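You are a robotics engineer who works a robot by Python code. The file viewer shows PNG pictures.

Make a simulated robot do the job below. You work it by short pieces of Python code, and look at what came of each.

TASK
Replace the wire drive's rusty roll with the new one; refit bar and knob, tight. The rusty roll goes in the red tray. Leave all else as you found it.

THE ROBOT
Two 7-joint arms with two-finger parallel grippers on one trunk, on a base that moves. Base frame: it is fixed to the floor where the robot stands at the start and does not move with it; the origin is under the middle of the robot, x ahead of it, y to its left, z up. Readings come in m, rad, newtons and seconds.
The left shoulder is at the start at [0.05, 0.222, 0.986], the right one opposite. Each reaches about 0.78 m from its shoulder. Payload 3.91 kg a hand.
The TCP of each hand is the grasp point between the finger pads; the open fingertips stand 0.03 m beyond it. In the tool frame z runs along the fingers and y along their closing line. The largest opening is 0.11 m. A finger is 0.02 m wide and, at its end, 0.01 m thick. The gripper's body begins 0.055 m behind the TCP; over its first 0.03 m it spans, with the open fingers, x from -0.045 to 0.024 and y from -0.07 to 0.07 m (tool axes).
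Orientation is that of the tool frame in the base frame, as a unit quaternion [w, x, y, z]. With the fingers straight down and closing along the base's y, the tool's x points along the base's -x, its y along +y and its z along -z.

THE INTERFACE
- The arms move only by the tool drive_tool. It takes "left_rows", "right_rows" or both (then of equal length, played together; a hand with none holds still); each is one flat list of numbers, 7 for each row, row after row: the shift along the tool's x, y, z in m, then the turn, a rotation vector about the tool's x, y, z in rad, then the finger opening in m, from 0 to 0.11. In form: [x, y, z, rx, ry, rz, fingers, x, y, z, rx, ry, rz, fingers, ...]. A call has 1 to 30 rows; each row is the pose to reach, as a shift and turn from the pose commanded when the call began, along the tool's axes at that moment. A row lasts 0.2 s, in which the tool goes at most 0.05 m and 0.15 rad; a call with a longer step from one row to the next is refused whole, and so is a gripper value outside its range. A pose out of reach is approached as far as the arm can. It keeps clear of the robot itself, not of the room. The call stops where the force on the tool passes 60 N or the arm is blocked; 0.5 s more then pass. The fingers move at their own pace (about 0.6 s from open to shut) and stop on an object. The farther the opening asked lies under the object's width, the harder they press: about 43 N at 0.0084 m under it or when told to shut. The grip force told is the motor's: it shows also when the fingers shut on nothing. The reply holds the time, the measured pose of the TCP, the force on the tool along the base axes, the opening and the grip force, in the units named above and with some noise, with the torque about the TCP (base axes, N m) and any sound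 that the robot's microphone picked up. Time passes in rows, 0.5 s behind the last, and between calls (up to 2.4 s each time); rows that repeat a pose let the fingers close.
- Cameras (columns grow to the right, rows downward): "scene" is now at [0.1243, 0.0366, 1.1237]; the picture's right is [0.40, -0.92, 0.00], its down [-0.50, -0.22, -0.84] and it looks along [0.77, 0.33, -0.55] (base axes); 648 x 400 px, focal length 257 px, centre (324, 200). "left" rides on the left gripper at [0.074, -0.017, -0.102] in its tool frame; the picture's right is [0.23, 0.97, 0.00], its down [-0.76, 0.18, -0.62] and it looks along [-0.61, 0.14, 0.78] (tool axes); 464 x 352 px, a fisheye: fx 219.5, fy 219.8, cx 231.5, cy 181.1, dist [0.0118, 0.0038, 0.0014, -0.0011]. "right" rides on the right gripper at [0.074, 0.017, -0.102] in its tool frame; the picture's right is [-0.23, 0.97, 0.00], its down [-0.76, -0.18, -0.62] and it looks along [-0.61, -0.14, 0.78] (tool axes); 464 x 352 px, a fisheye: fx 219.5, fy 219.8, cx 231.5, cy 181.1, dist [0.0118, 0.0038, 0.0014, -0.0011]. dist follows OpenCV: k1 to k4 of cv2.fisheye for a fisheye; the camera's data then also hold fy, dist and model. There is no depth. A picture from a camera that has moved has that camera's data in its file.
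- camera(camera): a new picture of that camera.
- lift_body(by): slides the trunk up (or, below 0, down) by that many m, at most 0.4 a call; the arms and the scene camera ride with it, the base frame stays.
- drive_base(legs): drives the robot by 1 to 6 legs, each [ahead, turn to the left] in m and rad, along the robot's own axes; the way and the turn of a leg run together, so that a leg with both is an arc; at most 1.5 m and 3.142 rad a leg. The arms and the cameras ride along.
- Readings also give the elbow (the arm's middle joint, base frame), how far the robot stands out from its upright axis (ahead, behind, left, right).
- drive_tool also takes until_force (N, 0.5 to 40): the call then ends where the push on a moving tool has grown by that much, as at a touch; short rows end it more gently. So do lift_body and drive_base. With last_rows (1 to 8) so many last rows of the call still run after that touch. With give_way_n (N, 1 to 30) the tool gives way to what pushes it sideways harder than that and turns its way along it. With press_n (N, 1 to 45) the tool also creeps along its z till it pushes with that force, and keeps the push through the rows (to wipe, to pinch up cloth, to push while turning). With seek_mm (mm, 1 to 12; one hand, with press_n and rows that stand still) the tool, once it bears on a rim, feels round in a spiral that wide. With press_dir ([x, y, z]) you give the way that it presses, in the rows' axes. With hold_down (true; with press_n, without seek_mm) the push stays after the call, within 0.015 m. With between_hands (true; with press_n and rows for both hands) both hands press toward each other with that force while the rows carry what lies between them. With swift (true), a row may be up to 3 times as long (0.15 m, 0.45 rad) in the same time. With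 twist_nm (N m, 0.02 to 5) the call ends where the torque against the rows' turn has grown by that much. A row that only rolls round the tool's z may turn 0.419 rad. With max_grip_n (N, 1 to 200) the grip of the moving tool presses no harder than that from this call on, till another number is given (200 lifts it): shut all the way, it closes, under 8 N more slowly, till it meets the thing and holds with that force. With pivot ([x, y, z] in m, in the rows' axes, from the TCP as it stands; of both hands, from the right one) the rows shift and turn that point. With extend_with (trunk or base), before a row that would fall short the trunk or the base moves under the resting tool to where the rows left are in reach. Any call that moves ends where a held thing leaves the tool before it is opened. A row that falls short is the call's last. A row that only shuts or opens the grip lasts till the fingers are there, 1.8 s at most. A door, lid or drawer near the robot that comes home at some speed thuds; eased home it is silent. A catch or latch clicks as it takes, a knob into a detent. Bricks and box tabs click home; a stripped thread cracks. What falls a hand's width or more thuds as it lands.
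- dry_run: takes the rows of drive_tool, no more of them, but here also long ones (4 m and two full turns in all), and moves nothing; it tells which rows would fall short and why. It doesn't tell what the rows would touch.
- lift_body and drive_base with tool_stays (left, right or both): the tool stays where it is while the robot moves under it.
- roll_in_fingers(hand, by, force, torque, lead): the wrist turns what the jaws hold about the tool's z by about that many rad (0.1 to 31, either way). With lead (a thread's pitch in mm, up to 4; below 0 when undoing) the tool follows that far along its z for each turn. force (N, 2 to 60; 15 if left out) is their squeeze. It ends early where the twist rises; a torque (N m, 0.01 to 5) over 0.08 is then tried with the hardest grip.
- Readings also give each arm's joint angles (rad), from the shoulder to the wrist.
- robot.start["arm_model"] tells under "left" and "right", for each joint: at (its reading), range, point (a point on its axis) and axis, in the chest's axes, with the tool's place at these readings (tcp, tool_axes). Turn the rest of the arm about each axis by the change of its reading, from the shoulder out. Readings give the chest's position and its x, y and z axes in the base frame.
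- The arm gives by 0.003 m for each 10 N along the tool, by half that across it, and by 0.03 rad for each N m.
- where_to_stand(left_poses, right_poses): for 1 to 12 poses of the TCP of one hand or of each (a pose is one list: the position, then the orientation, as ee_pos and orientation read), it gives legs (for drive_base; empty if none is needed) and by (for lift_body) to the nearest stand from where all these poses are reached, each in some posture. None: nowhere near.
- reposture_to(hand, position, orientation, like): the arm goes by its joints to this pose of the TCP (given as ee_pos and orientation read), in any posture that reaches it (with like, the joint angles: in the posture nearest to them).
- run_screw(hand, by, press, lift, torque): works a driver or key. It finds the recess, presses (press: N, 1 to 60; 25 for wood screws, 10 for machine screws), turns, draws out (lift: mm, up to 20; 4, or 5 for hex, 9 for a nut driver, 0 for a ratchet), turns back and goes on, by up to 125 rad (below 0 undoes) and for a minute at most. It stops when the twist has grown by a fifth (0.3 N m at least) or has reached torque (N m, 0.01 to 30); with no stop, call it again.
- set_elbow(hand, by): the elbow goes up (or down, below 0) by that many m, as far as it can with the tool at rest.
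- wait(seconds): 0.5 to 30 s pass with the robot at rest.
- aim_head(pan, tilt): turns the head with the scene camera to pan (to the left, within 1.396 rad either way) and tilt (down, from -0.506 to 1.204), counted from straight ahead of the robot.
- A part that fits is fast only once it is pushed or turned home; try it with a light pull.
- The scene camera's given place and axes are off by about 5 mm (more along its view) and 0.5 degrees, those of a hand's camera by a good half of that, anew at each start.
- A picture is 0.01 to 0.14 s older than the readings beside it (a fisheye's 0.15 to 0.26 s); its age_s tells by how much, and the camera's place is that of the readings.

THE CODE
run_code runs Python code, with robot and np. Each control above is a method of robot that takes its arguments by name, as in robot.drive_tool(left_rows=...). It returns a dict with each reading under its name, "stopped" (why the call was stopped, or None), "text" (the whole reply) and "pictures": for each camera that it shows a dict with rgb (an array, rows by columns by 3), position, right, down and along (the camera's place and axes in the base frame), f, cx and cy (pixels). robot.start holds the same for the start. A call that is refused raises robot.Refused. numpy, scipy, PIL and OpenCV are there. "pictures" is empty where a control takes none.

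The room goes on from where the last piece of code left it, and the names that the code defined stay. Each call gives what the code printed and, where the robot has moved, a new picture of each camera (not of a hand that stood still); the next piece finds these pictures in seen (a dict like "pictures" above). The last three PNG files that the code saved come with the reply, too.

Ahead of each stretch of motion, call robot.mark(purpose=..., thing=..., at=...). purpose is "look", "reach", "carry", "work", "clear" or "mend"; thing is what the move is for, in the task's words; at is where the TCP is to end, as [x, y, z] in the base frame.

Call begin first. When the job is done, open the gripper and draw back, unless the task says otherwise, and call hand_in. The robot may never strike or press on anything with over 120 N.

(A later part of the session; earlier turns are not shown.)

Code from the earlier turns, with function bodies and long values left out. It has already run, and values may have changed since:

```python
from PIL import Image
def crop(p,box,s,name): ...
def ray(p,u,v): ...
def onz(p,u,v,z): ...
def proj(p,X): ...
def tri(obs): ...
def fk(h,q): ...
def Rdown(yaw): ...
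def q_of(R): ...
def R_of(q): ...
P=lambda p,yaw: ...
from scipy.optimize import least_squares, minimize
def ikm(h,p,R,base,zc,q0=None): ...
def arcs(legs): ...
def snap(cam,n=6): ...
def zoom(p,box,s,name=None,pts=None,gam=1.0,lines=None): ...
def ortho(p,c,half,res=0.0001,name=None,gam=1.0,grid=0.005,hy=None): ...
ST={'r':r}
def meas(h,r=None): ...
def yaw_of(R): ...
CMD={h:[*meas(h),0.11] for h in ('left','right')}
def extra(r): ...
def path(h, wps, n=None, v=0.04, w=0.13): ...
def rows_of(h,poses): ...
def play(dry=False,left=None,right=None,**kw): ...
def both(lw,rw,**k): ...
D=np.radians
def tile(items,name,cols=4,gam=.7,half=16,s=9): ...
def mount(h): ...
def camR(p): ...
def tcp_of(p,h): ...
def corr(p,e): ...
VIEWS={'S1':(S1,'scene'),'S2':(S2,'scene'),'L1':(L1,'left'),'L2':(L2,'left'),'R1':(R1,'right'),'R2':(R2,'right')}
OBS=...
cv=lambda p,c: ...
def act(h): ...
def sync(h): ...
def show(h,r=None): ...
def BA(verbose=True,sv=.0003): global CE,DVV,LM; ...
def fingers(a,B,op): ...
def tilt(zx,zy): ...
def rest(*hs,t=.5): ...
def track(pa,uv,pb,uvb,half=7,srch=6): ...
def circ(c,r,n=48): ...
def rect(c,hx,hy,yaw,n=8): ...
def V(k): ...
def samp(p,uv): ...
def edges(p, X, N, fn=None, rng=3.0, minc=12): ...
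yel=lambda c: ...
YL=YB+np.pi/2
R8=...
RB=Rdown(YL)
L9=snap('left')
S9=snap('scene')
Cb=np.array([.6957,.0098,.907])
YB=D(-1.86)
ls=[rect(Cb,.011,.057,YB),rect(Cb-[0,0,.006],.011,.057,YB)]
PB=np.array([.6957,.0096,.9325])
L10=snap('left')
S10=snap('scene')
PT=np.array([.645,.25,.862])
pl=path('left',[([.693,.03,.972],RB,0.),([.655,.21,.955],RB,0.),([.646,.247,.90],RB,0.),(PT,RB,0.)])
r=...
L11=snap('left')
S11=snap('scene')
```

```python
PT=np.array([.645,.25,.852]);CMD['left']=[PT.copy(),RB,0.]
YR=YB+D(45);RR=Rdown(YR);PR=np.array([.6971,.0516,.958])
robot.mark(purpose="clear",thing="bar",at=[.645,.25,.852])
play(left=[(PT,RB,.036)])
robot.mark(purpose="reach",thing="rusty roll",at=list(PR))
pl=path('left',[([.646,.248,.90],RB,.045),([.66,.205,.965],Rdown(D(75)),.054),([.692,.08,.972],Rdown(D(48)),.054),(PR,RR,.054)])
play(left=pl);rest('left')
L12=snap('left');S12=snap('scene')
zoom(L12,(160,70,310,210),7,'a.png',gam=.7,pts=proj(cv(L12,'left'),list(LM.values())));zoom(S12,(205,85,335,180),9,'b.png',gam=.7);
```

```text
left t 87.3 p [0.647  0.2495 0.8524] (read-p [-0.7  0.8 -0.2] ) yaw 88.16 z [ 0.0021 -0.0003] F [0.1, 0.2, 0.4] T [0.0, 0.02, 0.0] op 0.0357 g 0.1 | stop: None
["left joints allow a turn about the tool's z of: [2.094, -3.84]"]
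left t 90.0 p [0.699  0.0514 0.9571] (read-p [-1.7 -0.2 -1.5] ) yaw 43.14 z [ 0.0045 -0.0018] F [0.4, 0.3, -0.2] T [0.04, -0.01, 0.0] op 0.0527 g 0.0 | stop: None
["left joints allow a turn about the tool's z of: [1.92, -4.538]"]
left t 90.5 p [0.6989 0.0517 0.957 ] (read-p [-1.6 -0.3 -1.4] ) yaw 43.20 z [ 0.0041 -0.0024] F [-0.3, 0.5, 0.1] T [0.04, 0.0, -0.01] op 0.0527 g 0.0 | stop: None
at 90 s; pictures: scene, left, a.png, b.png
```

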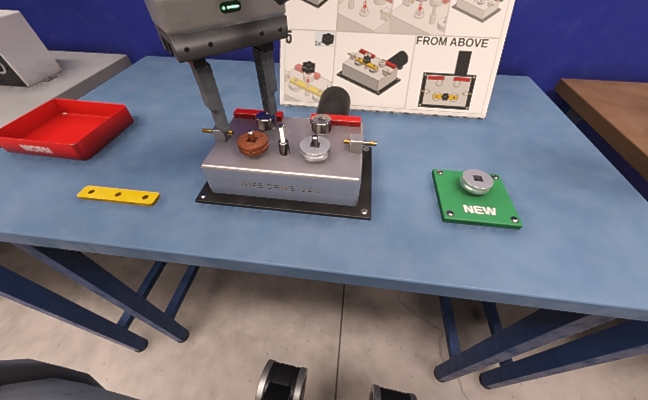

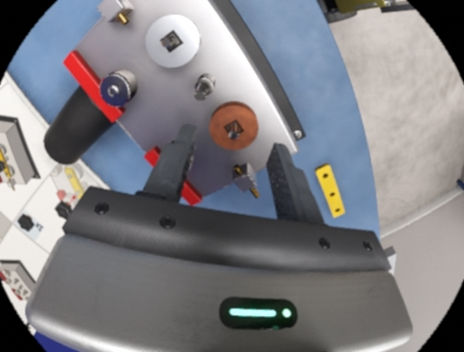

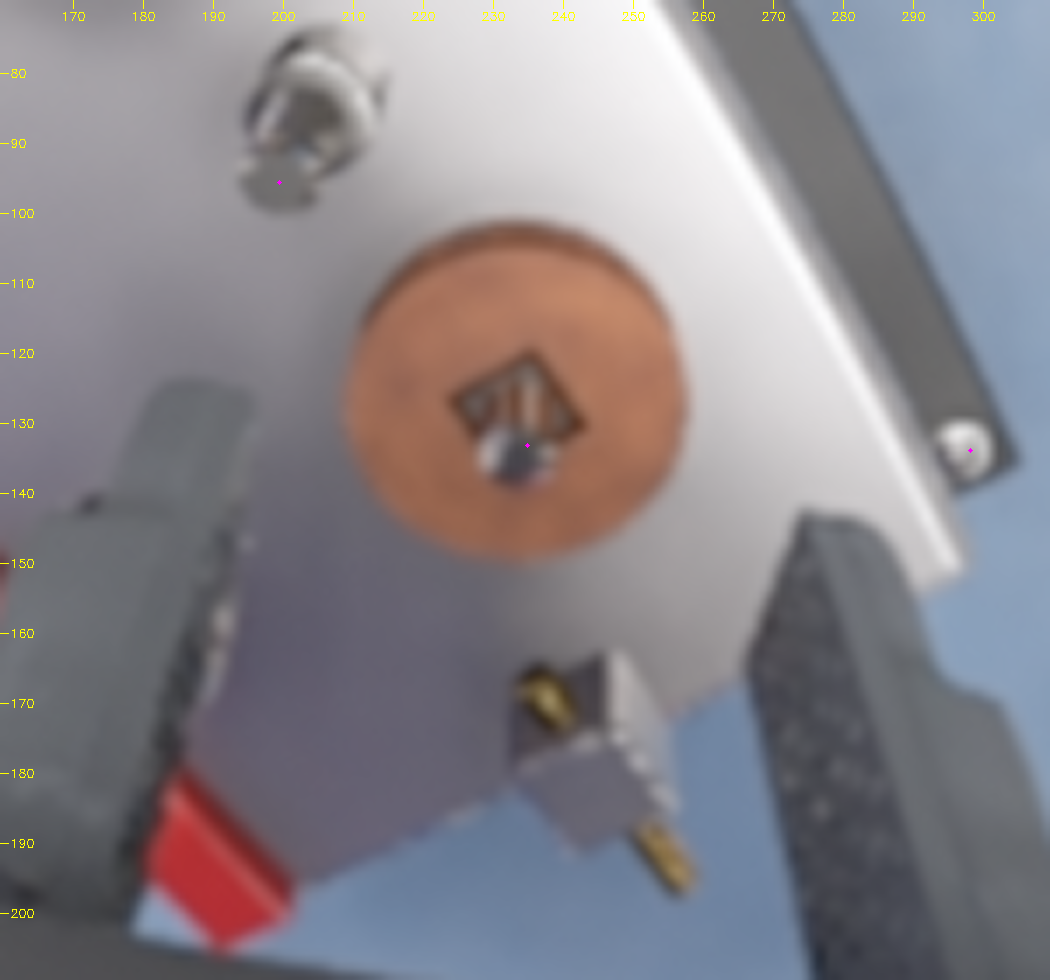

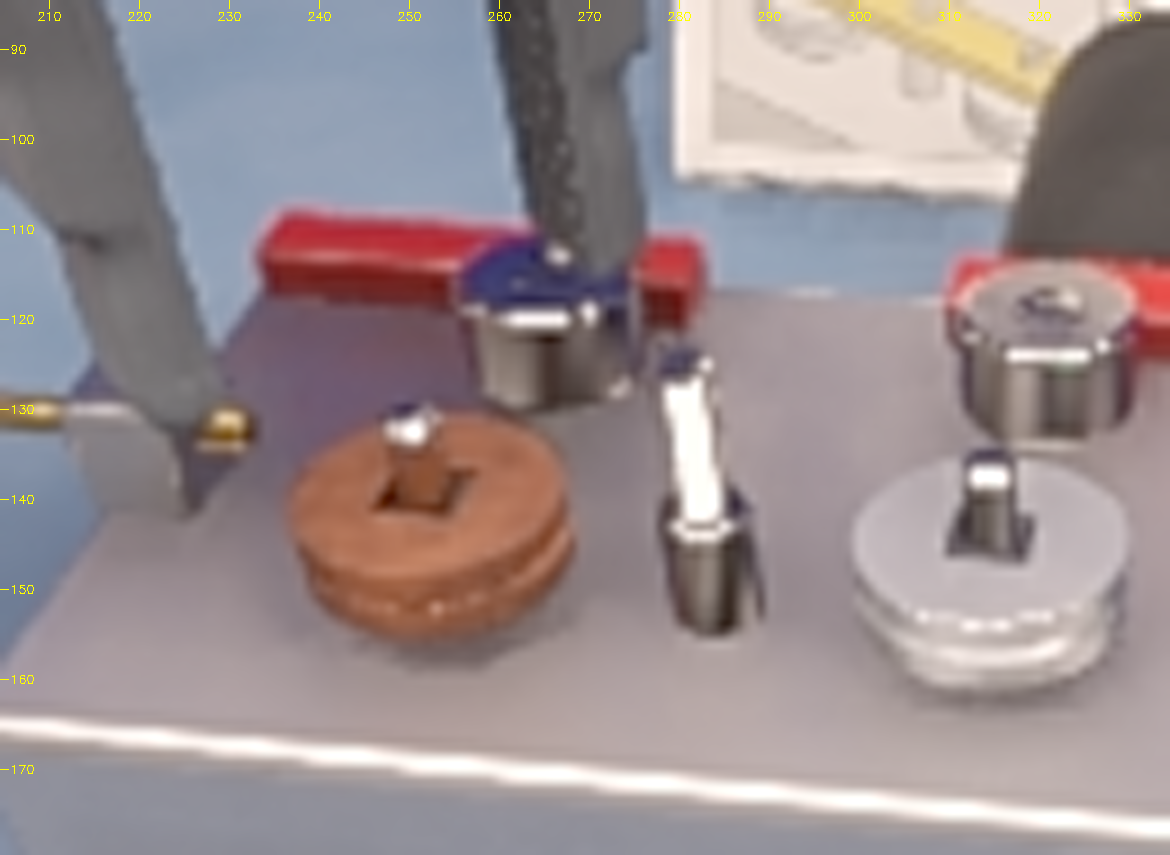

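```python
def fit_circle(p,c,r,a0=0,a1=360,fixr=True,fn=None,rng=2.5,it=2,minc=10):
    c=np.array(c,float)
    for _ in range(it):
        t=D(np.linspace(a0,a1,60));N=np.stack([np.cos(t),np.sin(t),0*t],1)
        e=edges(p,c+r*N,N,fn,rng,minc);e=e[~np.isnan(e[:,0])]
        X=np.array([onz(p,u,v,c[2]) for u,v in e])[:,:2]
        s=least_squares(lambda x:np.r_[(np.linalg.norm(X-x[:2],axis=1)-x[2])*1e3,(x[2]-r)*(1e6 if fixr else 0)],np.r_[c[:2],r],loss='cauchy',f_scale=.15)
        c[:2]=s.x[:2];r=s.x[2]
    return c,r,np.median(np.abs(s.fun)),e
def fit_square(p,c,h,yaw,rng=2.):
    c=np.array(c,float);lum=lambda c:-c.mean(1)
    for _ in range(3):
        X=[];N=[];I=[]
        for k in range(4):
            a=yaw+k*np.pi/2;n=np.array([np.cos(a),np.sin(a),0]);t=np.cross([0,0,1],n)
            for s in np.linspace(-.65,.65,9): X.append(c+n*h+t*h*s);N.append(n);I.append(k)
        e=edges(p,X,N,lum,rng,8);ok=~np.isnan(e[:,0]);e=e[ok];I=np.array(I)[ok]
        Y=np.array([onz(p,u,v,c[2]) for u,v in e])[:,:2]
        s=least_squares(lambda x:((Y[:,0]-x[0])*np.cos(x[3]+I*np.pi/2)+(Y[:,1]-x[1])*np.sin(x[3]+I*np.pi/2)-x[2])*1e3,np.r_[c[:2],h,yaw],loss='soft_l1',f_scale=.15,x_scale=[.001,.001,.001,.1])
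        c[:2]=s.x[:2];h,yaw=s.x[2:]
    return c,h,np.degrees(yaw),np.median(np.abs(s.fun))
red=lambda c:c[:,0]-c[:,2]
pL=cv(L12,'left');pS=cv(S12,'scene')
print('L rusty',fit_circle(pL,[.698,.051,.8995],.02,-55,140,False,red)[:3],fit_square(pL,[.698,.051,.8995],.0055,YB))
print('L good',fit_square(pL,[.696,-.032,.8995],.0055,YB))
print('S rusty',fit_circle(pS,[.697,.0516,.8995],.02,-70,115,True,red)[:3],fit_square(pS,[.697,.0516,.8995],.0055,YB))
for k in ('R8','R1','L1','S1','R2'): print(k,fit_square(V(k),LM['new'],.0055,YB))
print(fit_circle(V('R8'),LM['new'],.02,-20,160,False)[:3])
Image.fromarray(np.hstack([ortho(pL,[.698,.051,.8995],.025),ortho(pL,[.696,-.032,.8995],.025),ortho(V('R8'),LM['new'],.025)])).save('a.png')
ls=[circ([.6971,.0516,.8995],.02),circ([.6971,.0516,.8895],.02),circ([.6943,-.0319,.8995],.02),circ([.6943,-.0319,.8895],.02),circ([.6971,.0516,.912],.0035),circ([.6957,.0098,.924],.0035),rect([.6971,.0516,.8995],.0055,.0055,YB)]
zoom(S12,(225,110,335,170),11,'b.png',gam=.7,lines=[proj(pS,l) for l in ls])
ls=[circ(LM['new'],.02),circ(LM['new']-[0,0,.01],.02),rect(LM['new'],.0055,.0055,YB)]
Image.fromarray(np.hstack([zoom(S12,(452,155,502,205),11,lines=[proj(pS,l) for l in ls]),zoom(R8,(368,65,418,115),11,lines=[proj(V('R8'),l) for l in ls])])).save('c.png')
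```

```text
L rusty (array([0.6984, 0.0515, 0.8995]), np.float64(0.01953726530168771), np.float64(0.04306820038582626)) (array([0.6983, 0.0516, 0.8995]), np.float64(0.006304641269534594), np.float64(-0.8379711385346094), np.float64(0.04034609376329587))
L good (array([ 0.6955, -0.0316,  0.8995]), np.float64(0.006103052736931117), np.float64(-1.423945584333724), np.float64(0.07218687943540136))
S rusty (array([0.6958, 0.0504, 0.8995]), np.float64(0.019999998167625224), np.float64(0.21206554730781452)) (array([0.6969, 0.0513, 0.8995]), np.float64(0.0060385536292137465), np.float64(-5.606286112918457), np.float64(0.12665209469361371))
R8 (array([ 0.7035, -0.2594,  0.8505]), np.float64(0.006071887933805483), np.float64(-1.8374560360985688), np.float64(0.04627889351295793))
R1 (array([ 0.7035, -0.2595,  0.8505]), np.float64(0.006019042457631992), np.float64(-4.069597619723439), np.float64(0.06618921588410348))
L1 (array([ 0.7035, -0.26  ,  0.8505]), np.float64(0.0056847853446797), np.float64(1.6170241344322853), np.float64(0.22032868039947473))
S1 (array([ 0.703 , -0.2596,  0.8505]), np.float64(0.005906803388183625), np.float64(-4.2004290372276065), np.float64(0.1476380508327324))
R2 (array([ 0.7034, -0.2601,  0.8505]), np.float64(0.005654746731838721), np.float64(0.04308328489579484), np.float64(0.13482803188082876))
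(array([ 0.7035, -0.2596,  0.8505]), np.float64(0.01990806508520833), np.float64(0.059394422442318046))
at 90 s; pictures: a.png, b.png, c.png
```

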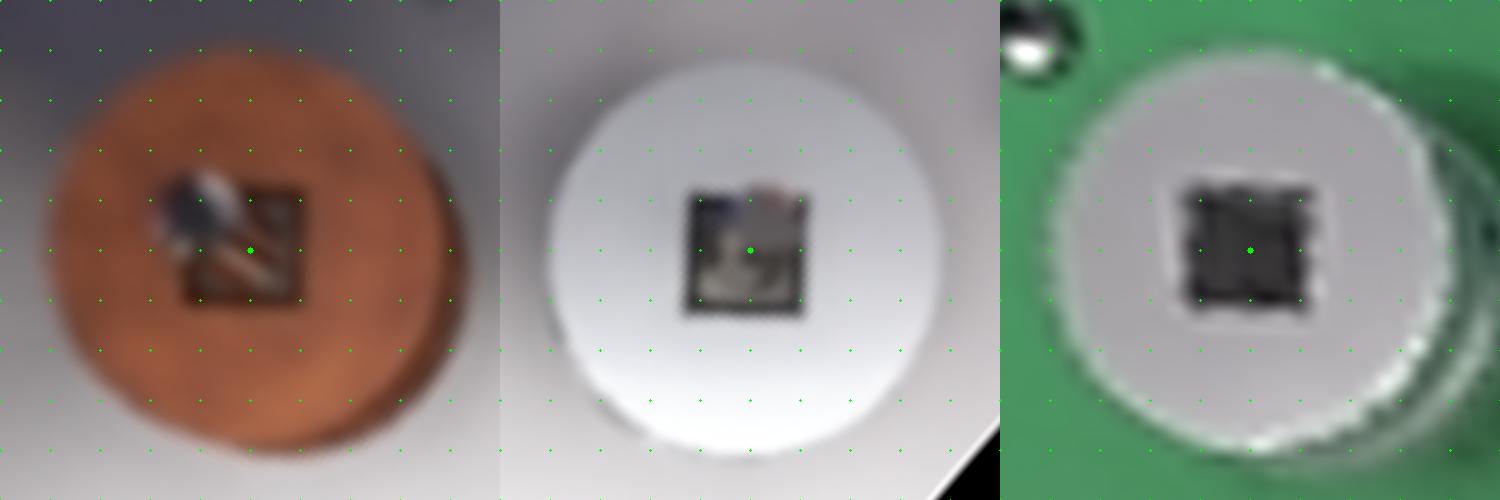

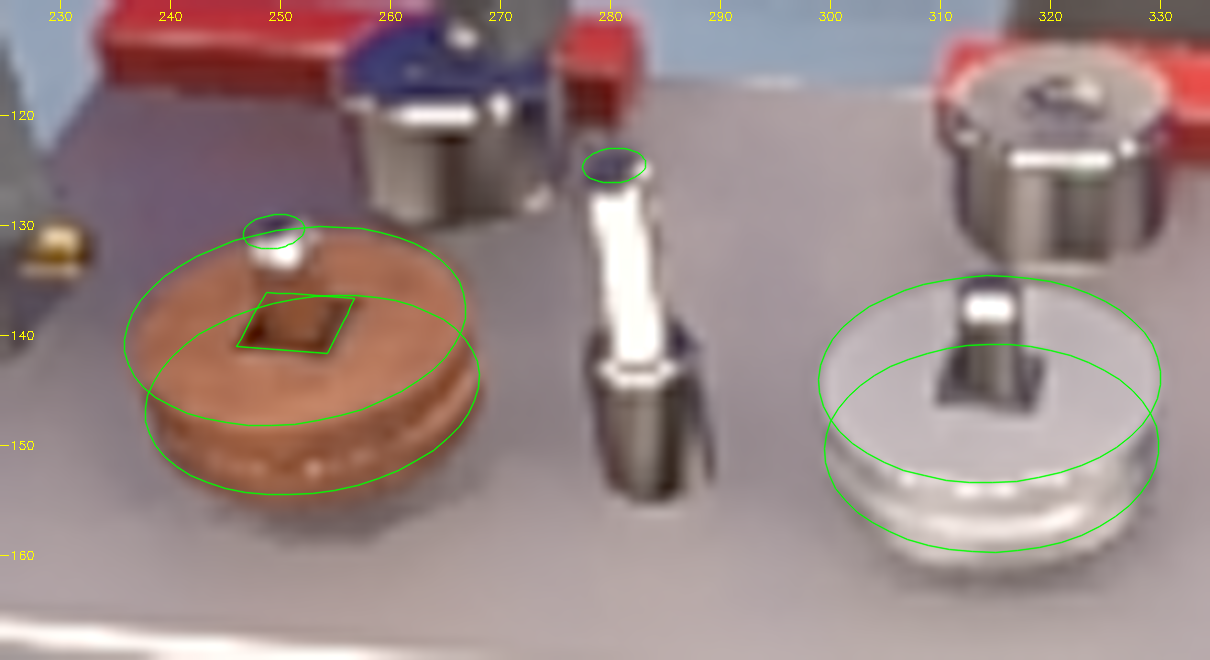

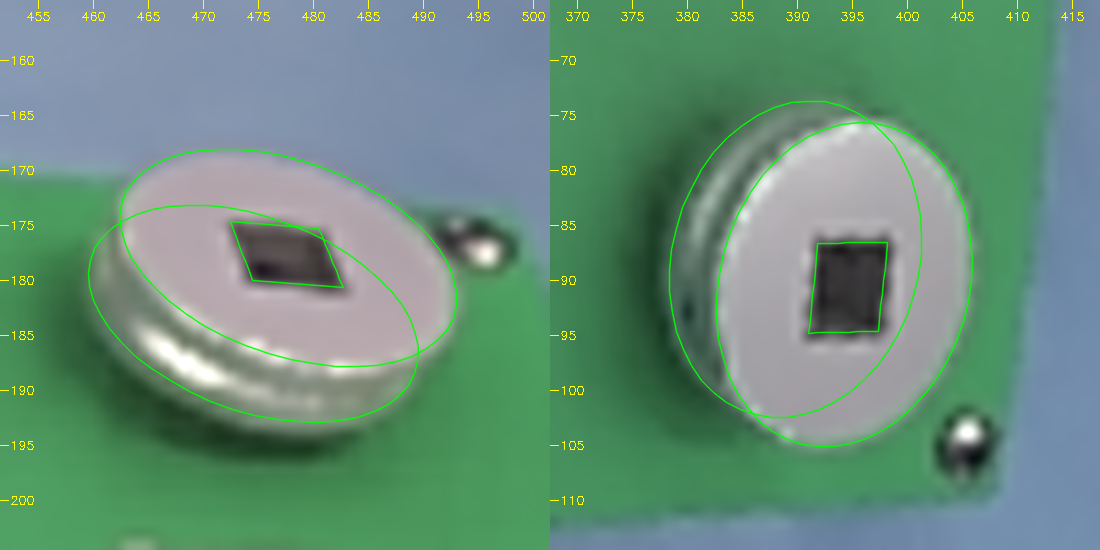

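```python
o,d=ray(pS,283.5,155);print('deck',o+d*(0.690-o[0])/d[0])
PR=np.array([.6969,.0515,.918])
robot.mark(purpose="reach",thing="rusty roll",at=list(PR))
play(left=path('left',[(PR,RR,.049)],n=5)+[(PR,RR,.049),(PR,RR,0.0)])
rest('left')
L13=snap('left');S13=snap('scene');ROLL_ON=dict(r=ST['r'],L=L13,S=S13)
zoom(L13,(160,70,310,210),7,'a.png',gam=.7);zoom(S13,(205,85,335,180),9,'b.png',gam=.7);
```

```text
deck [0.69   0.0097 0.8814]
left t 92.2 p [0.6994 0.0521 0.9192] (read-p [-1.4  1.9 -1.3] ) yaw 43.08 z [ 0.0009 -0.0013] F [0.2, 0.9, -0.3] T [0.03, 0.03, -0.02] op 0.039 g 43.4 | stop: None
["left joints allow a turn about the tool's z of: [1.92, -4.363]"]
left t 92.7 p [0.6993 0.0521 0.9192] (read-p [-1.3  1.9 -1.3] ) yaw 43.08 z [ 0.0006 -0.001 ] F [0.1, 0.8, -0.2] T [0.03, 0.07, 0.0] op 0.039 g 43.5 | stop: None
at 93 s; pictures: scene, left, a.png, b.png
```

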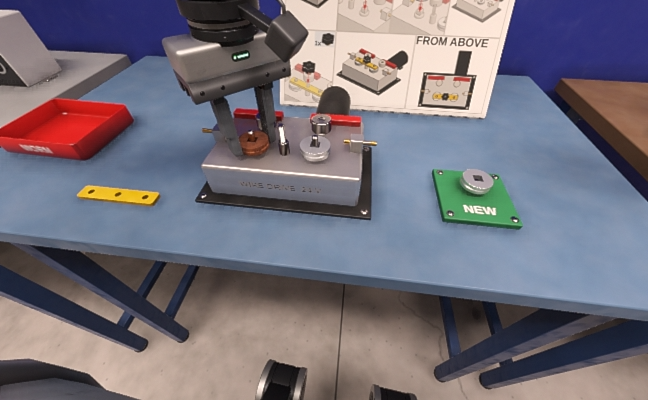

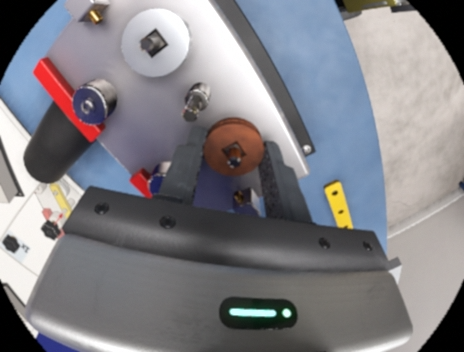

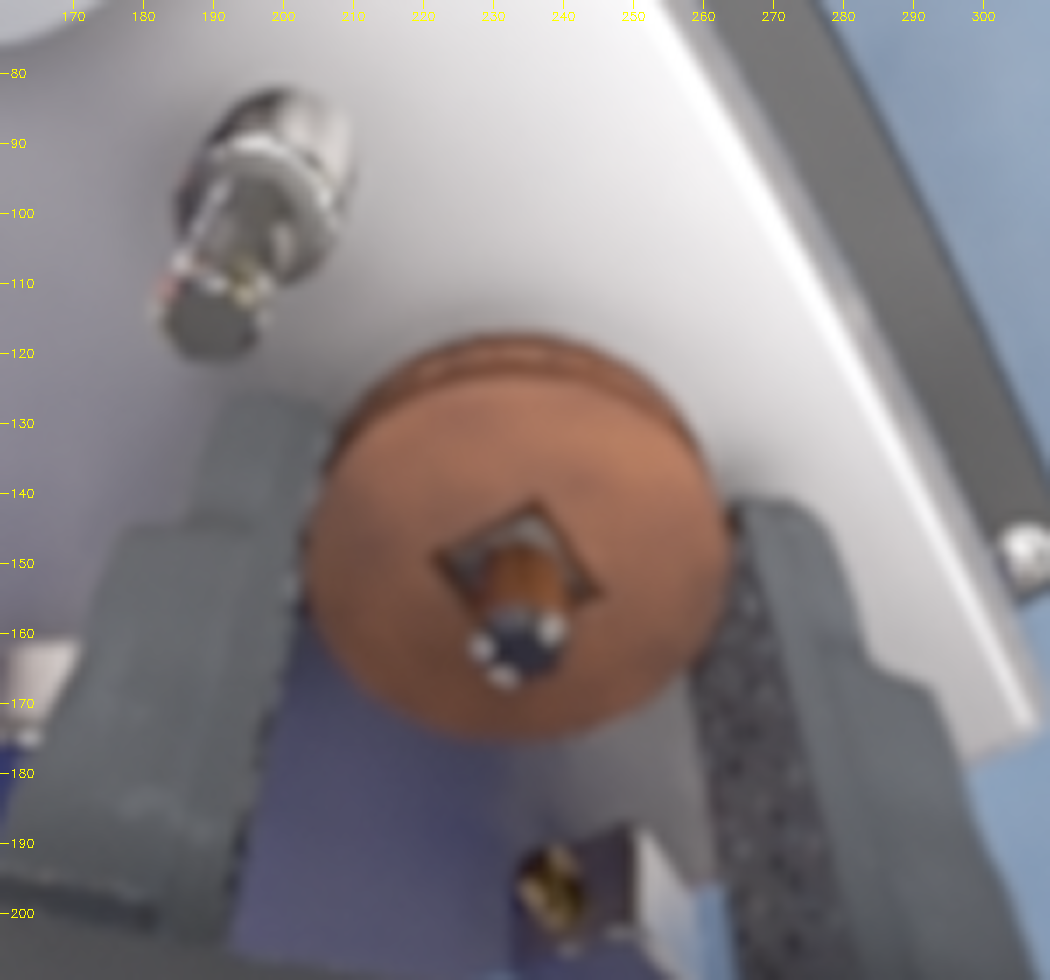

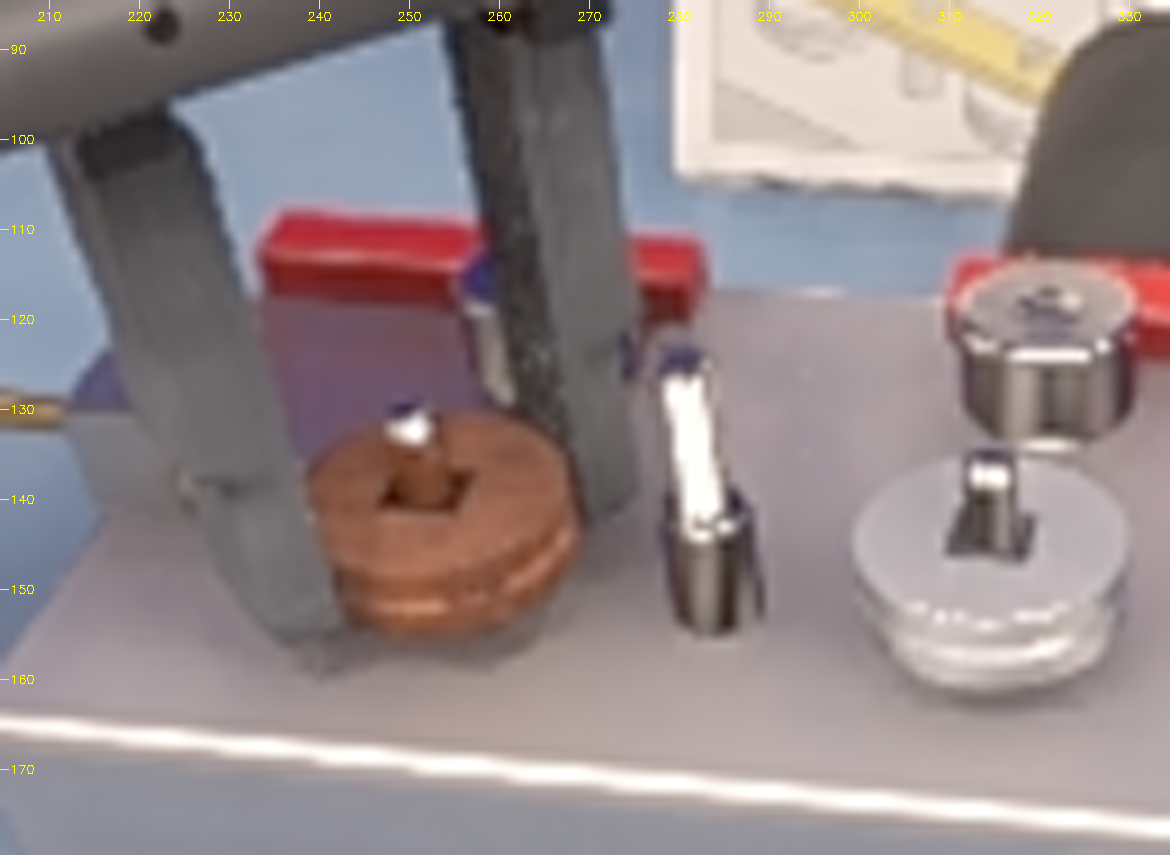

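```python
robot.mark(purpose="carry",thing="rusty roll",at=list(PR+[0,0,.03]))
r=play(left=[(PR+[0,0,d],RR,0.) for d in (.002,.005,.010,.015,.021,.027,.030)],until_force=15)
L14=snap('left');S14=snap('scene');ROLL_UP=dict(r=ST['r'],L=L14,S=S14)
zoom(L14,(160,70,310,210),7,'a.png',gam=.7);zoom(S14,(205,85,335,180),9,'b.png',gam=.7);
ortho(V('L1'),[.78,.425,.854],.1,res=.00025,name='c.png',grid=.02);
```

```text
left t 94.5 p [0.6985 0.0513 0.9483] (read-p [ 0.1  1.2 -0.2] ) yaw 43.16 z [ 0.002 -0.003] F [-0.3, 0.7, -0.6] T [-0.04, -0.01, -0.01] op 0.039 g 42.4 | stop: None
["left joints allow a turn about the tool's z of: [1.92, -4.538]"]
at 94 s; pictures: scene, left, a.png, b.png, c.png
```

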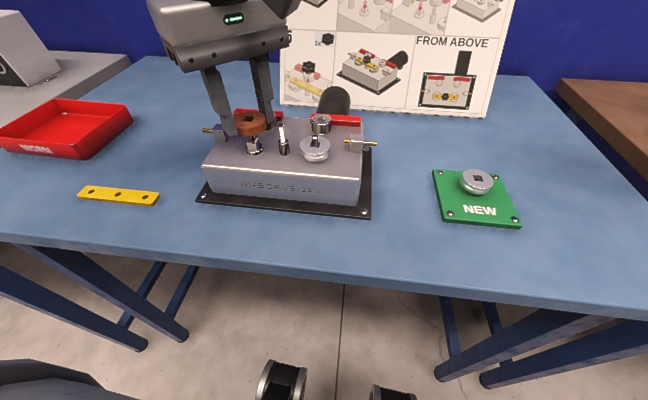

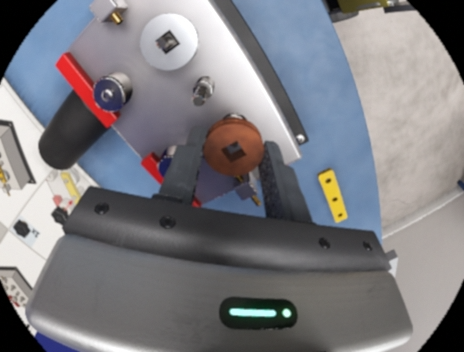

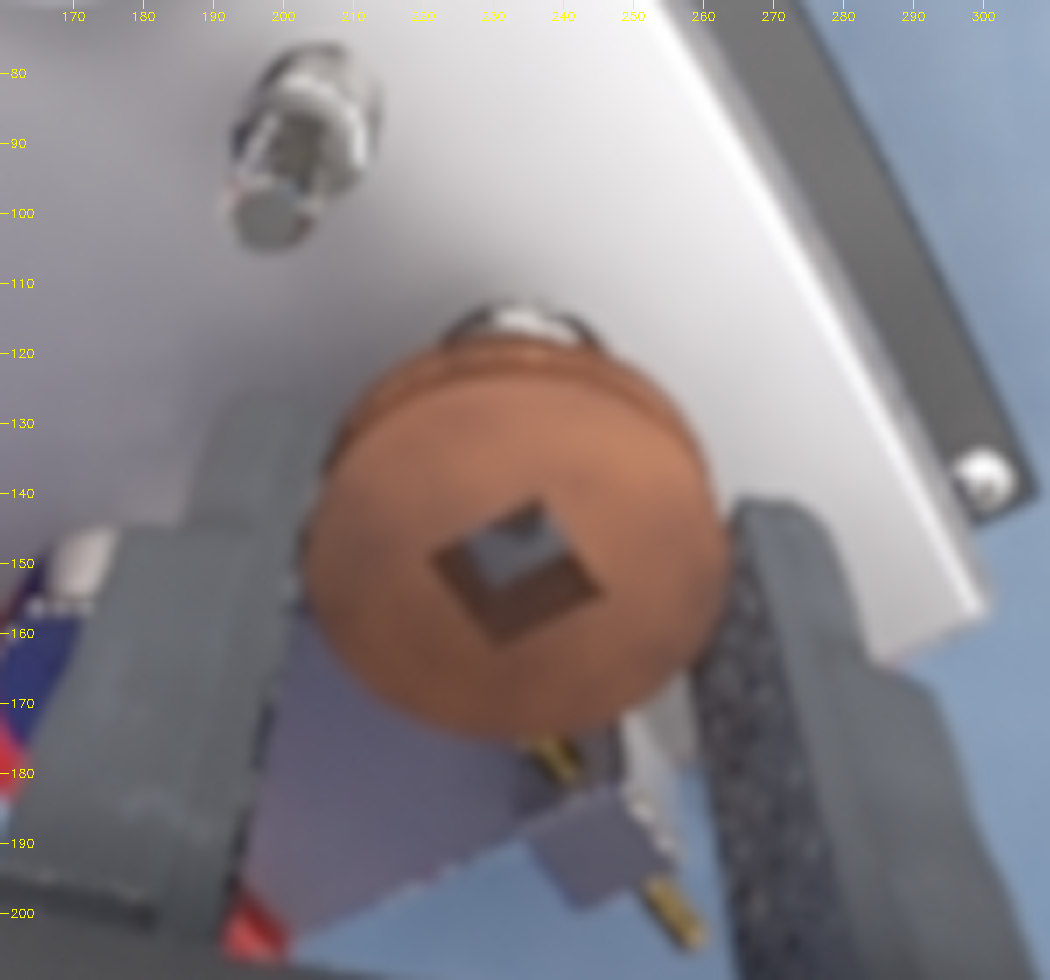

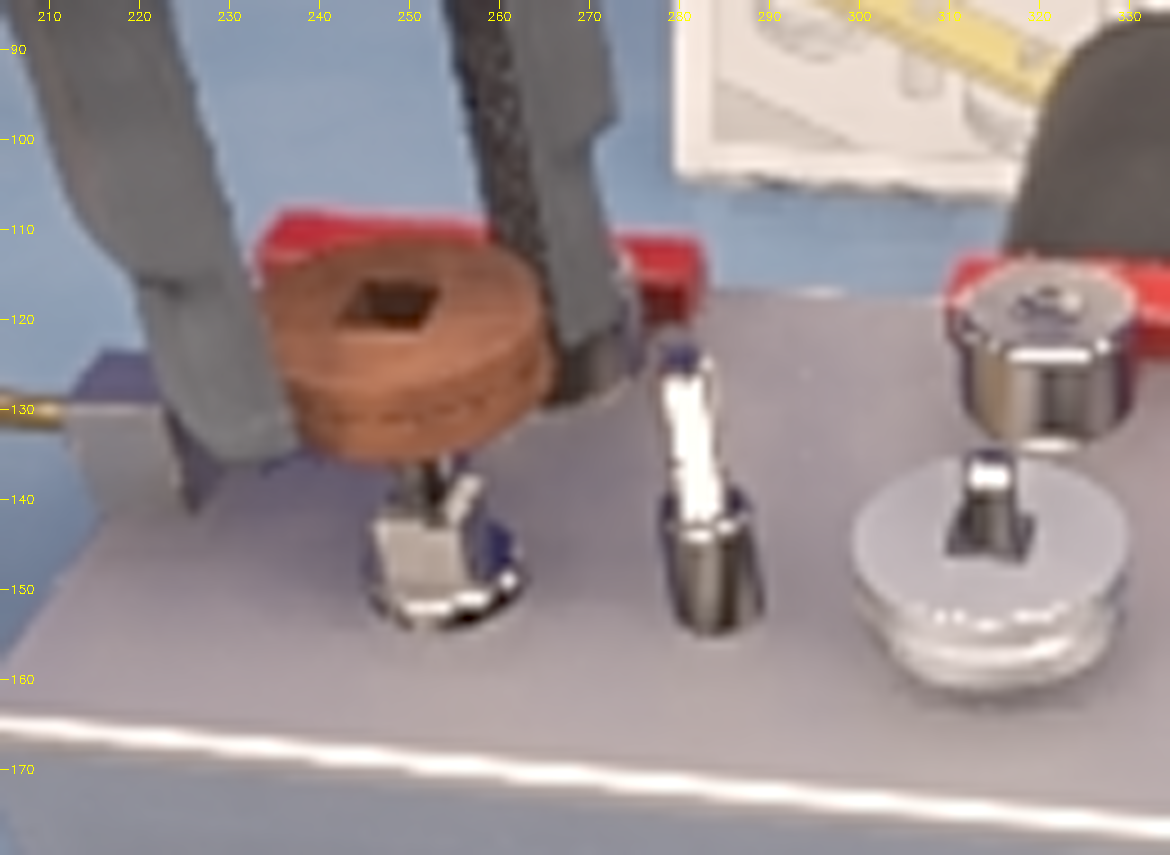

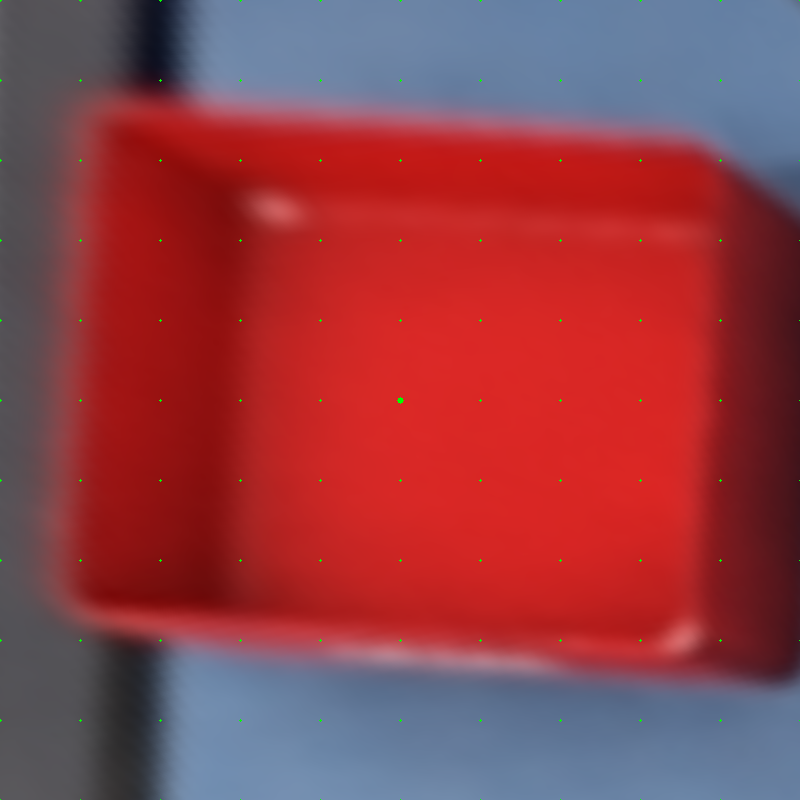

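```python
PY=np.array([.776,.410,.865])
pl=path('left',[([.70,.075,.962],RR,0.),([.765,.37,.94],RR,0.),([.776,.408,.90],RR,0.),(PY,RR,0.)])
t=robot.dry_run(left_rows=rows_of('left',pl+[(PY-[0,0,.012],RR,0.)]))['text'];print(t)
if 'every row' in t:
    robot.mark(purpose="carry",thing="rusty roll",at=[.776,.41,.855])
    r=play(left=pl)
    if not r['stopped']:
        r=play(left=[(PY-[0,0,d],RR,0.) for d in np.arange(.002,.0161,.002)],until_force=4)
        print(r['left_ee_pos'],r['left_joint angles'],r['chest position'])
    L15=snap('left');S15=snap('scene')
    zoom(S15,(225,110,335,170),11,'b.png',gam=.7);
```

```text
every row is in reach
left t 97.7 p [0.7757 0.4109 0.8657] (read-p [ 0.1 -0.5 -1.7] ) yaw 43.19 z [-0.0009 -0.001 ] F [-0.6, -0.8, -0.8] T [0.03, 0.02, -0.02] op 0.039 g 42.7 | stop: None
["left joints allow a turn about the tool's z of: [0.698, -5.236]"]
left t 99.6 p [0.7779 0.411  0.857 ] (read-p [-1.7 -1.4 -1.2] ) yaw 43.10 z [ 0.0016 -0.0024] F [-0.4, 0.3, 0.2] T [0.03, -0.03, 0.0] op 0.039 g 43.0 | stop: stopped in row 7 (left hand): the force on the tool changed by as much as was asked; the commanded pose now lies on the row's line, as far along as the tool got
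["left joints allow a turn about the tool's z of: [0.698, -5.236]", "stopped in row 7 (left hand): the force on the tool changed by as much as was asked; the commanded pose now lies on the row's line, as far along as the tool got"]
[0.7762, 0.4096, 0.8558] [2.128, 1.325, -2.077, 1.333, -1.456, 1.635, -2.302] [0.3035, -0.0739, 0.9854]
at 100 s; pictures: scene, left, b.png
```

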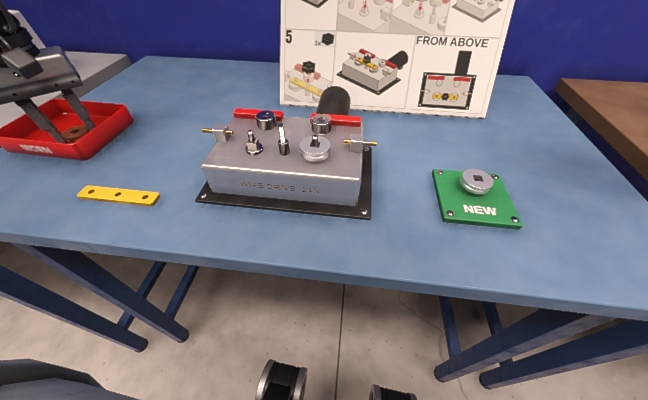

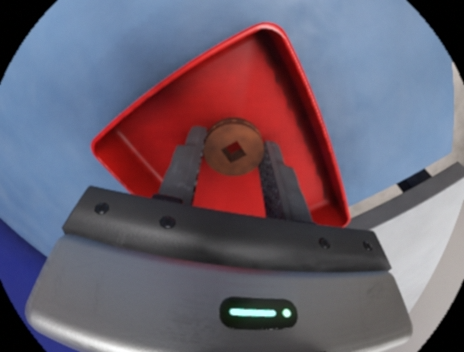

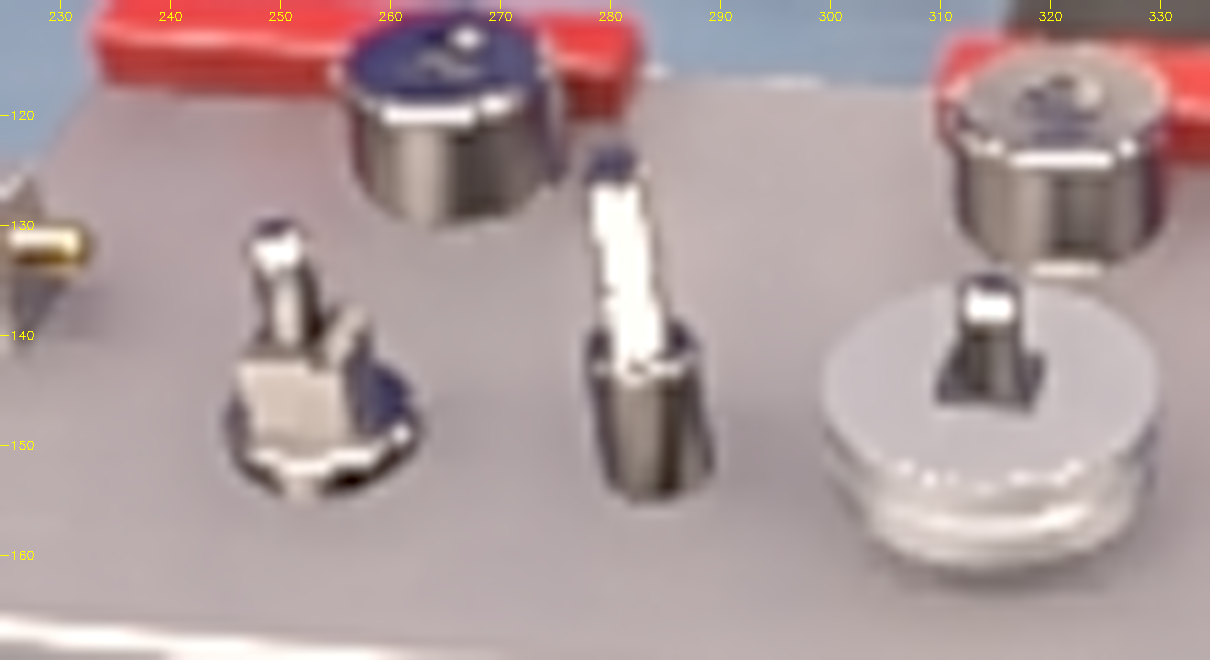

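```python
PY=np.array([.776,.410,.8558]);CMD['left']=[PY.copy(),RR,0.]
robot.mark(purpose="clear",thing="rusty roll",at=list(PY))
play(left=[(PY,RR,.054)])
PN=np.array([.7035,-.2596,.905])
pl=path('left',[([.775,.407,.905],RR,.054),([.745,.30,.97],RR,.054),([.695,.0,.98],RR,.054),([.70,-.19,.965],RR,.054),([.7035,-.255,.925],RR,.054),(PN,RR,.054)],v=.044)
t=robot.dry_run(left_rows=rows_of('left',pl+[(PN-[0,0,.038],RR,0.05)]))['text'];print(t,len(pl),ST['r']['left_elbow'])
if 'every row' in t:
    robot.mark(purpose="reach",thing="new roll",at=list(PN))
    r=play(left=pl);rest('left');print(r['left_elbow'],r['left_joint angles'],r['chest position'])
    L16=snap('left');S16=snap('scene');R16=snap('right')
    zoom(L16,(160,70,310,210),7,'a.png',gam=.7,pts=proj(cv(L16,'left'),list(LM.values())))
    Image.fromarray(R16['rgb'].astype(np.uint8)).save('b.png')
```

```text
left t 100.2 p [0.7779 0.411  0.8569] (read-p [-1.7 -1.4 -1.2] ) yaw 43.09 z [ 0.0016 -0.0023] F [-0.6, -0.1, -0.7] T [0.01, -0.02, 0.02] op 0.0542 g 0.1 | stop: None
["left joints allow a turn about the tool's z of: [0.698, -5.236]"]
every row is in reach 22 [0.4873, 0.4159, 1.022]
left t 104.9 p [ 0.7044 -0.2591  0.9054] (read-p [-0.6 -1.2 -2.4] ) yaw 43.13 z [ 0.0005 -0.0004] F [0.7, -0.3, -1.0] T [0.0, 0.01, 0.02] op 0.0542 g 0.0 | stop: None
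["left joints allow a turn about the tool's z of: [1.92, -2.094]"]
left t 105.4 p [ 0.7042 -0.2589  0.9057] (read-p [-0.6 -1.3 -2.4] ) yaw 43.12 z [ 0.0012 -0.0015] F [0.3, -1.2, 0.5] T [0.01, -0.02, -0.04] op 0.0542 g 0.1 | stop: None
[0.6167, 0.0156, 1.1064] [2.03, -0.272, -1.827, 1.038, -0.998, 1.494, -1.051] [0.3036, -0.0739, 0.9856]
at 105 s; pictures: scene, left, a.png, b.png
```

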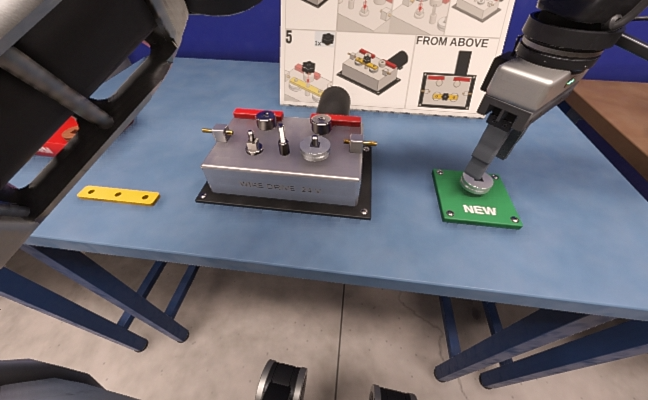

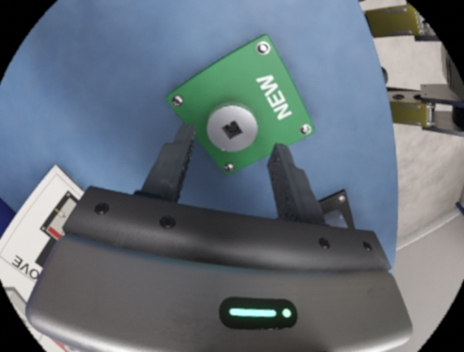

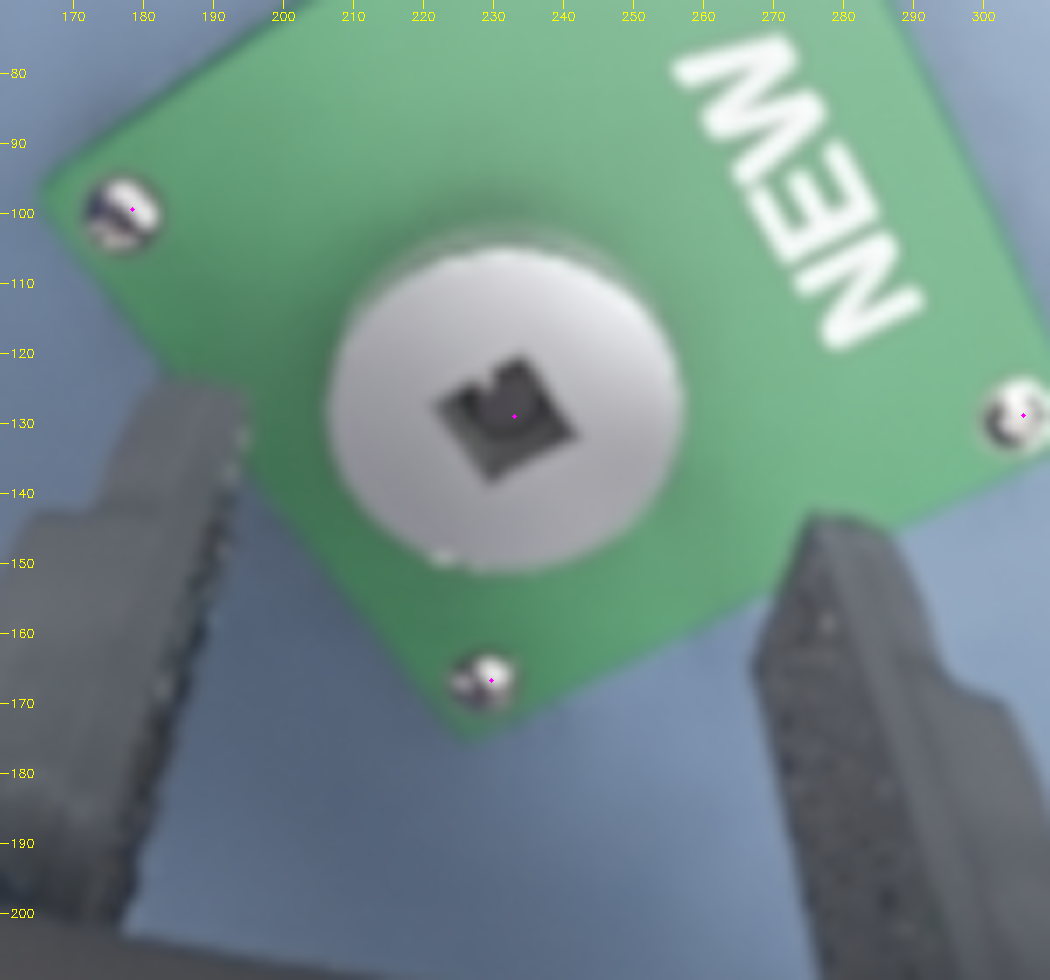

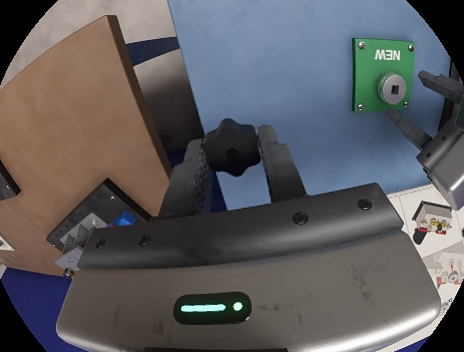

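```python
pL=cv(L16,'left');a,B=tcp_of(L16,'left')
grn=lambda c:(c[:,0]+c[:,2])/2-c[:,1]
c1=fit_circle(pL,[.704,-.260,.8505],.02,-55,140,False,grn);c2=fit_square(pL,[.704,-.260,.8505],.006,YB)
print(c1[:3],c2,'rel',c2[0]-a,B.T@(c2[0]-a))
# rusty roll as it sat in the fingers, in a frame tied to the tool
def toolcam(p,h,pos,R):
    t,M=mount(h);q=dict(p);q['position']=np.array(pos)+R@t;q['right'],q['down'],q['along']=(R@M).T;return cv(q,h)
pt=toolcam(L14,'left',[0,0,0],RR)
for z in (-.0175,-.0185,-.0195): print(z,fit_square(pt,[0,0,z],.006,YB),fit_circle(pt,[0,0,z],.02,-20,110,False,red)[:3])
Image.fromarray(np.hstack([ortho(pL,c2[0],.025),ortho(pt,[0,0,-.0185],.025)])).save('a.png')
```

```text
(array([ 0.7045, -0.2601,  0.8505]), np.float64(0.020184020530473586), np.float64(0.03831228177600052)) (array([ 0.7045, -0.2598,  0.8505]), np.float64(0.006002930949985658), np.float64(-2.712628354635347), np.float64(0.044928567499561735)) rel [ 0.0003 -0.0009 -0.0552] [ 0.0004 -0.0008  0.0552]
Traceback (most recent call last):
  File "code39", line 10, in <module>
    for z in (-.0175,-.0185,-.0195): print(z,fit_square(pt,[0,0,z],.006,YB),fit_circle(pt,[0,0,z],.02,-20,110,False,red)[:3])
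                                                                            ~~~~~~~~~~^^^^^^^^^^^^^^^^^^^^^^^^^^^^^^^^^^
  File "code34", line 7, in fit_circle
    X=np.array([onz(p,u,v,c[2]) for u,v in e])[:,:2]
      ~~~~~~~~~~~~~~~~~~~~~~~~~~~~~~~~~~~~~~~~^^^^^^
IndexError: too many indices for array: array is 1-dimensional, but 2 were indexed
at 105 s; pictures: none, as the robot has not moved
```

```python
print(fit_square(pt,[0,0,-.0185],.006,YB),onz(pt,233.5,151.6,-.0185))
Image.fromarray(np.hstack([ortho(pL,c2[0],.025),ortho(pt,[0,0,-.0185],.025)])).save('a.png')
```

```text
(array([-0.0012, -0.0014, -0.0185]), np.float64(0.005996236725412792), np.float64(-1.4288166118279573), np.float64(0.04510415025521042)) [-0.0015 -0.0013 -0.0185]
at 105 s; pictures: a.png
```

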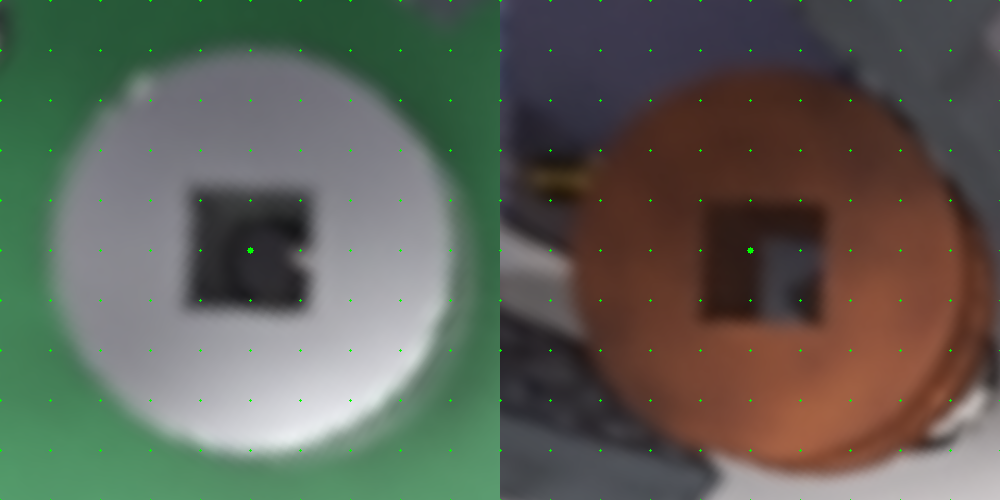

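```python
def sqpix(p,c,X0):
    q=cv(p,c);f=fit_square(q,X0,.006,YB,rng=3);f=fit_square(q,f[0],.006,YB);print(f);return tuple(proj(q,f[0])[0])
VIEWS.update(L12=(L12,'left'),L13=(L13,'left'),L14=(L14,'left'),L16=(L16,'left'),S12=(S12,'scene'))
OBS['rusty']={'L12':sqpix(L12,'left',[.698,.0516,.8995]),'L13':tuple(proj(pt,fit_square(pt,[-.0013,-.0014,-.0185],.006,YB)[0])[0]),'S12':(251.6,139.0)}
OBS['good']={k:sqpix(VIEWS[k][0],'left',onz(cv(VIEWS[k][0],'left'),*uv,.8995)) for k,uv in (('L12',(171.5,41)),('L13',(153.5,43)),('L14',(167.5,41.5)))}
OBS['good']['S12']=(314.5,144.0)
OBS['new']['L16']=sqpix(L16,'left',[.7045,-.26,.8505])
OBS['gBR']['L16']=(177,100.2);OBS['gBL']['L16']=(228.6,166.9);OBS['gFL']['L16']=(304.8,129)
OBS['stud']={'L12':(199.6,95.7),'L13':(189.6,115.5),'L14':(198,100.8),'S12':(280.2,124.3),'L8':(232.9,134.3)}
it=[]
for k,ns in (('L12',['bFL']),('L13',['bFL']),('L14',['bFL']),('L16',['gFR','gFL','bFR'])):
    for n in ns:
        p=VIEWS[k][0];u=proj(cv(p,'left'),LM[n]);it.append((p,*u[0],u));print(k,n,u)
tile(it,'a.png',3,half=12,s=14)
zoom(R16,(375,55,464,150),10,'b.png',gam=.7);
```

```text
(array([0.6983, 0.0516, 0.8995]), np.float64(0.0063046561549950425), np.float64(-0.8367753356976751), np.float64(0.040109112706278316))
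(array([ 0.6955, -0.0316,  0.8995]), np.float64(0.006103095592573156), np.float64(-1.4224746653273521), np.float64(0.07229466688976399))
(array([ 0.6951, -0.0321,  0.8995]), np.float64(0.006139122610110155), np.float64(-1.9910046140087174), np.float64(0.05432466465754831))
(array([ 0.6953, -0.0322,  0.8995]), np.float64(0.006210343901351105), np.float64(-1.9075827176416125), np.float64(0.042065205497069866))
(array([ 0.7045, -0.2598,  0.8505]), np.float64(0.0060029300930558435), np.float64(-2.7126531094763644), np.float64(0.04492195653889742))
L12 bFL [[298.184  133.7879]]
L13 bFL [[306.8829 149.0985]]
L14 bFL [[299.7498 137.6147]]
L16 gFR [[263.8246  47.5067]]
L16 gFL [[305.7566 128.8546]]
L16 bFR [[340.9034 199.4879]]
at 105 s; pictures: a.png, b.png
```

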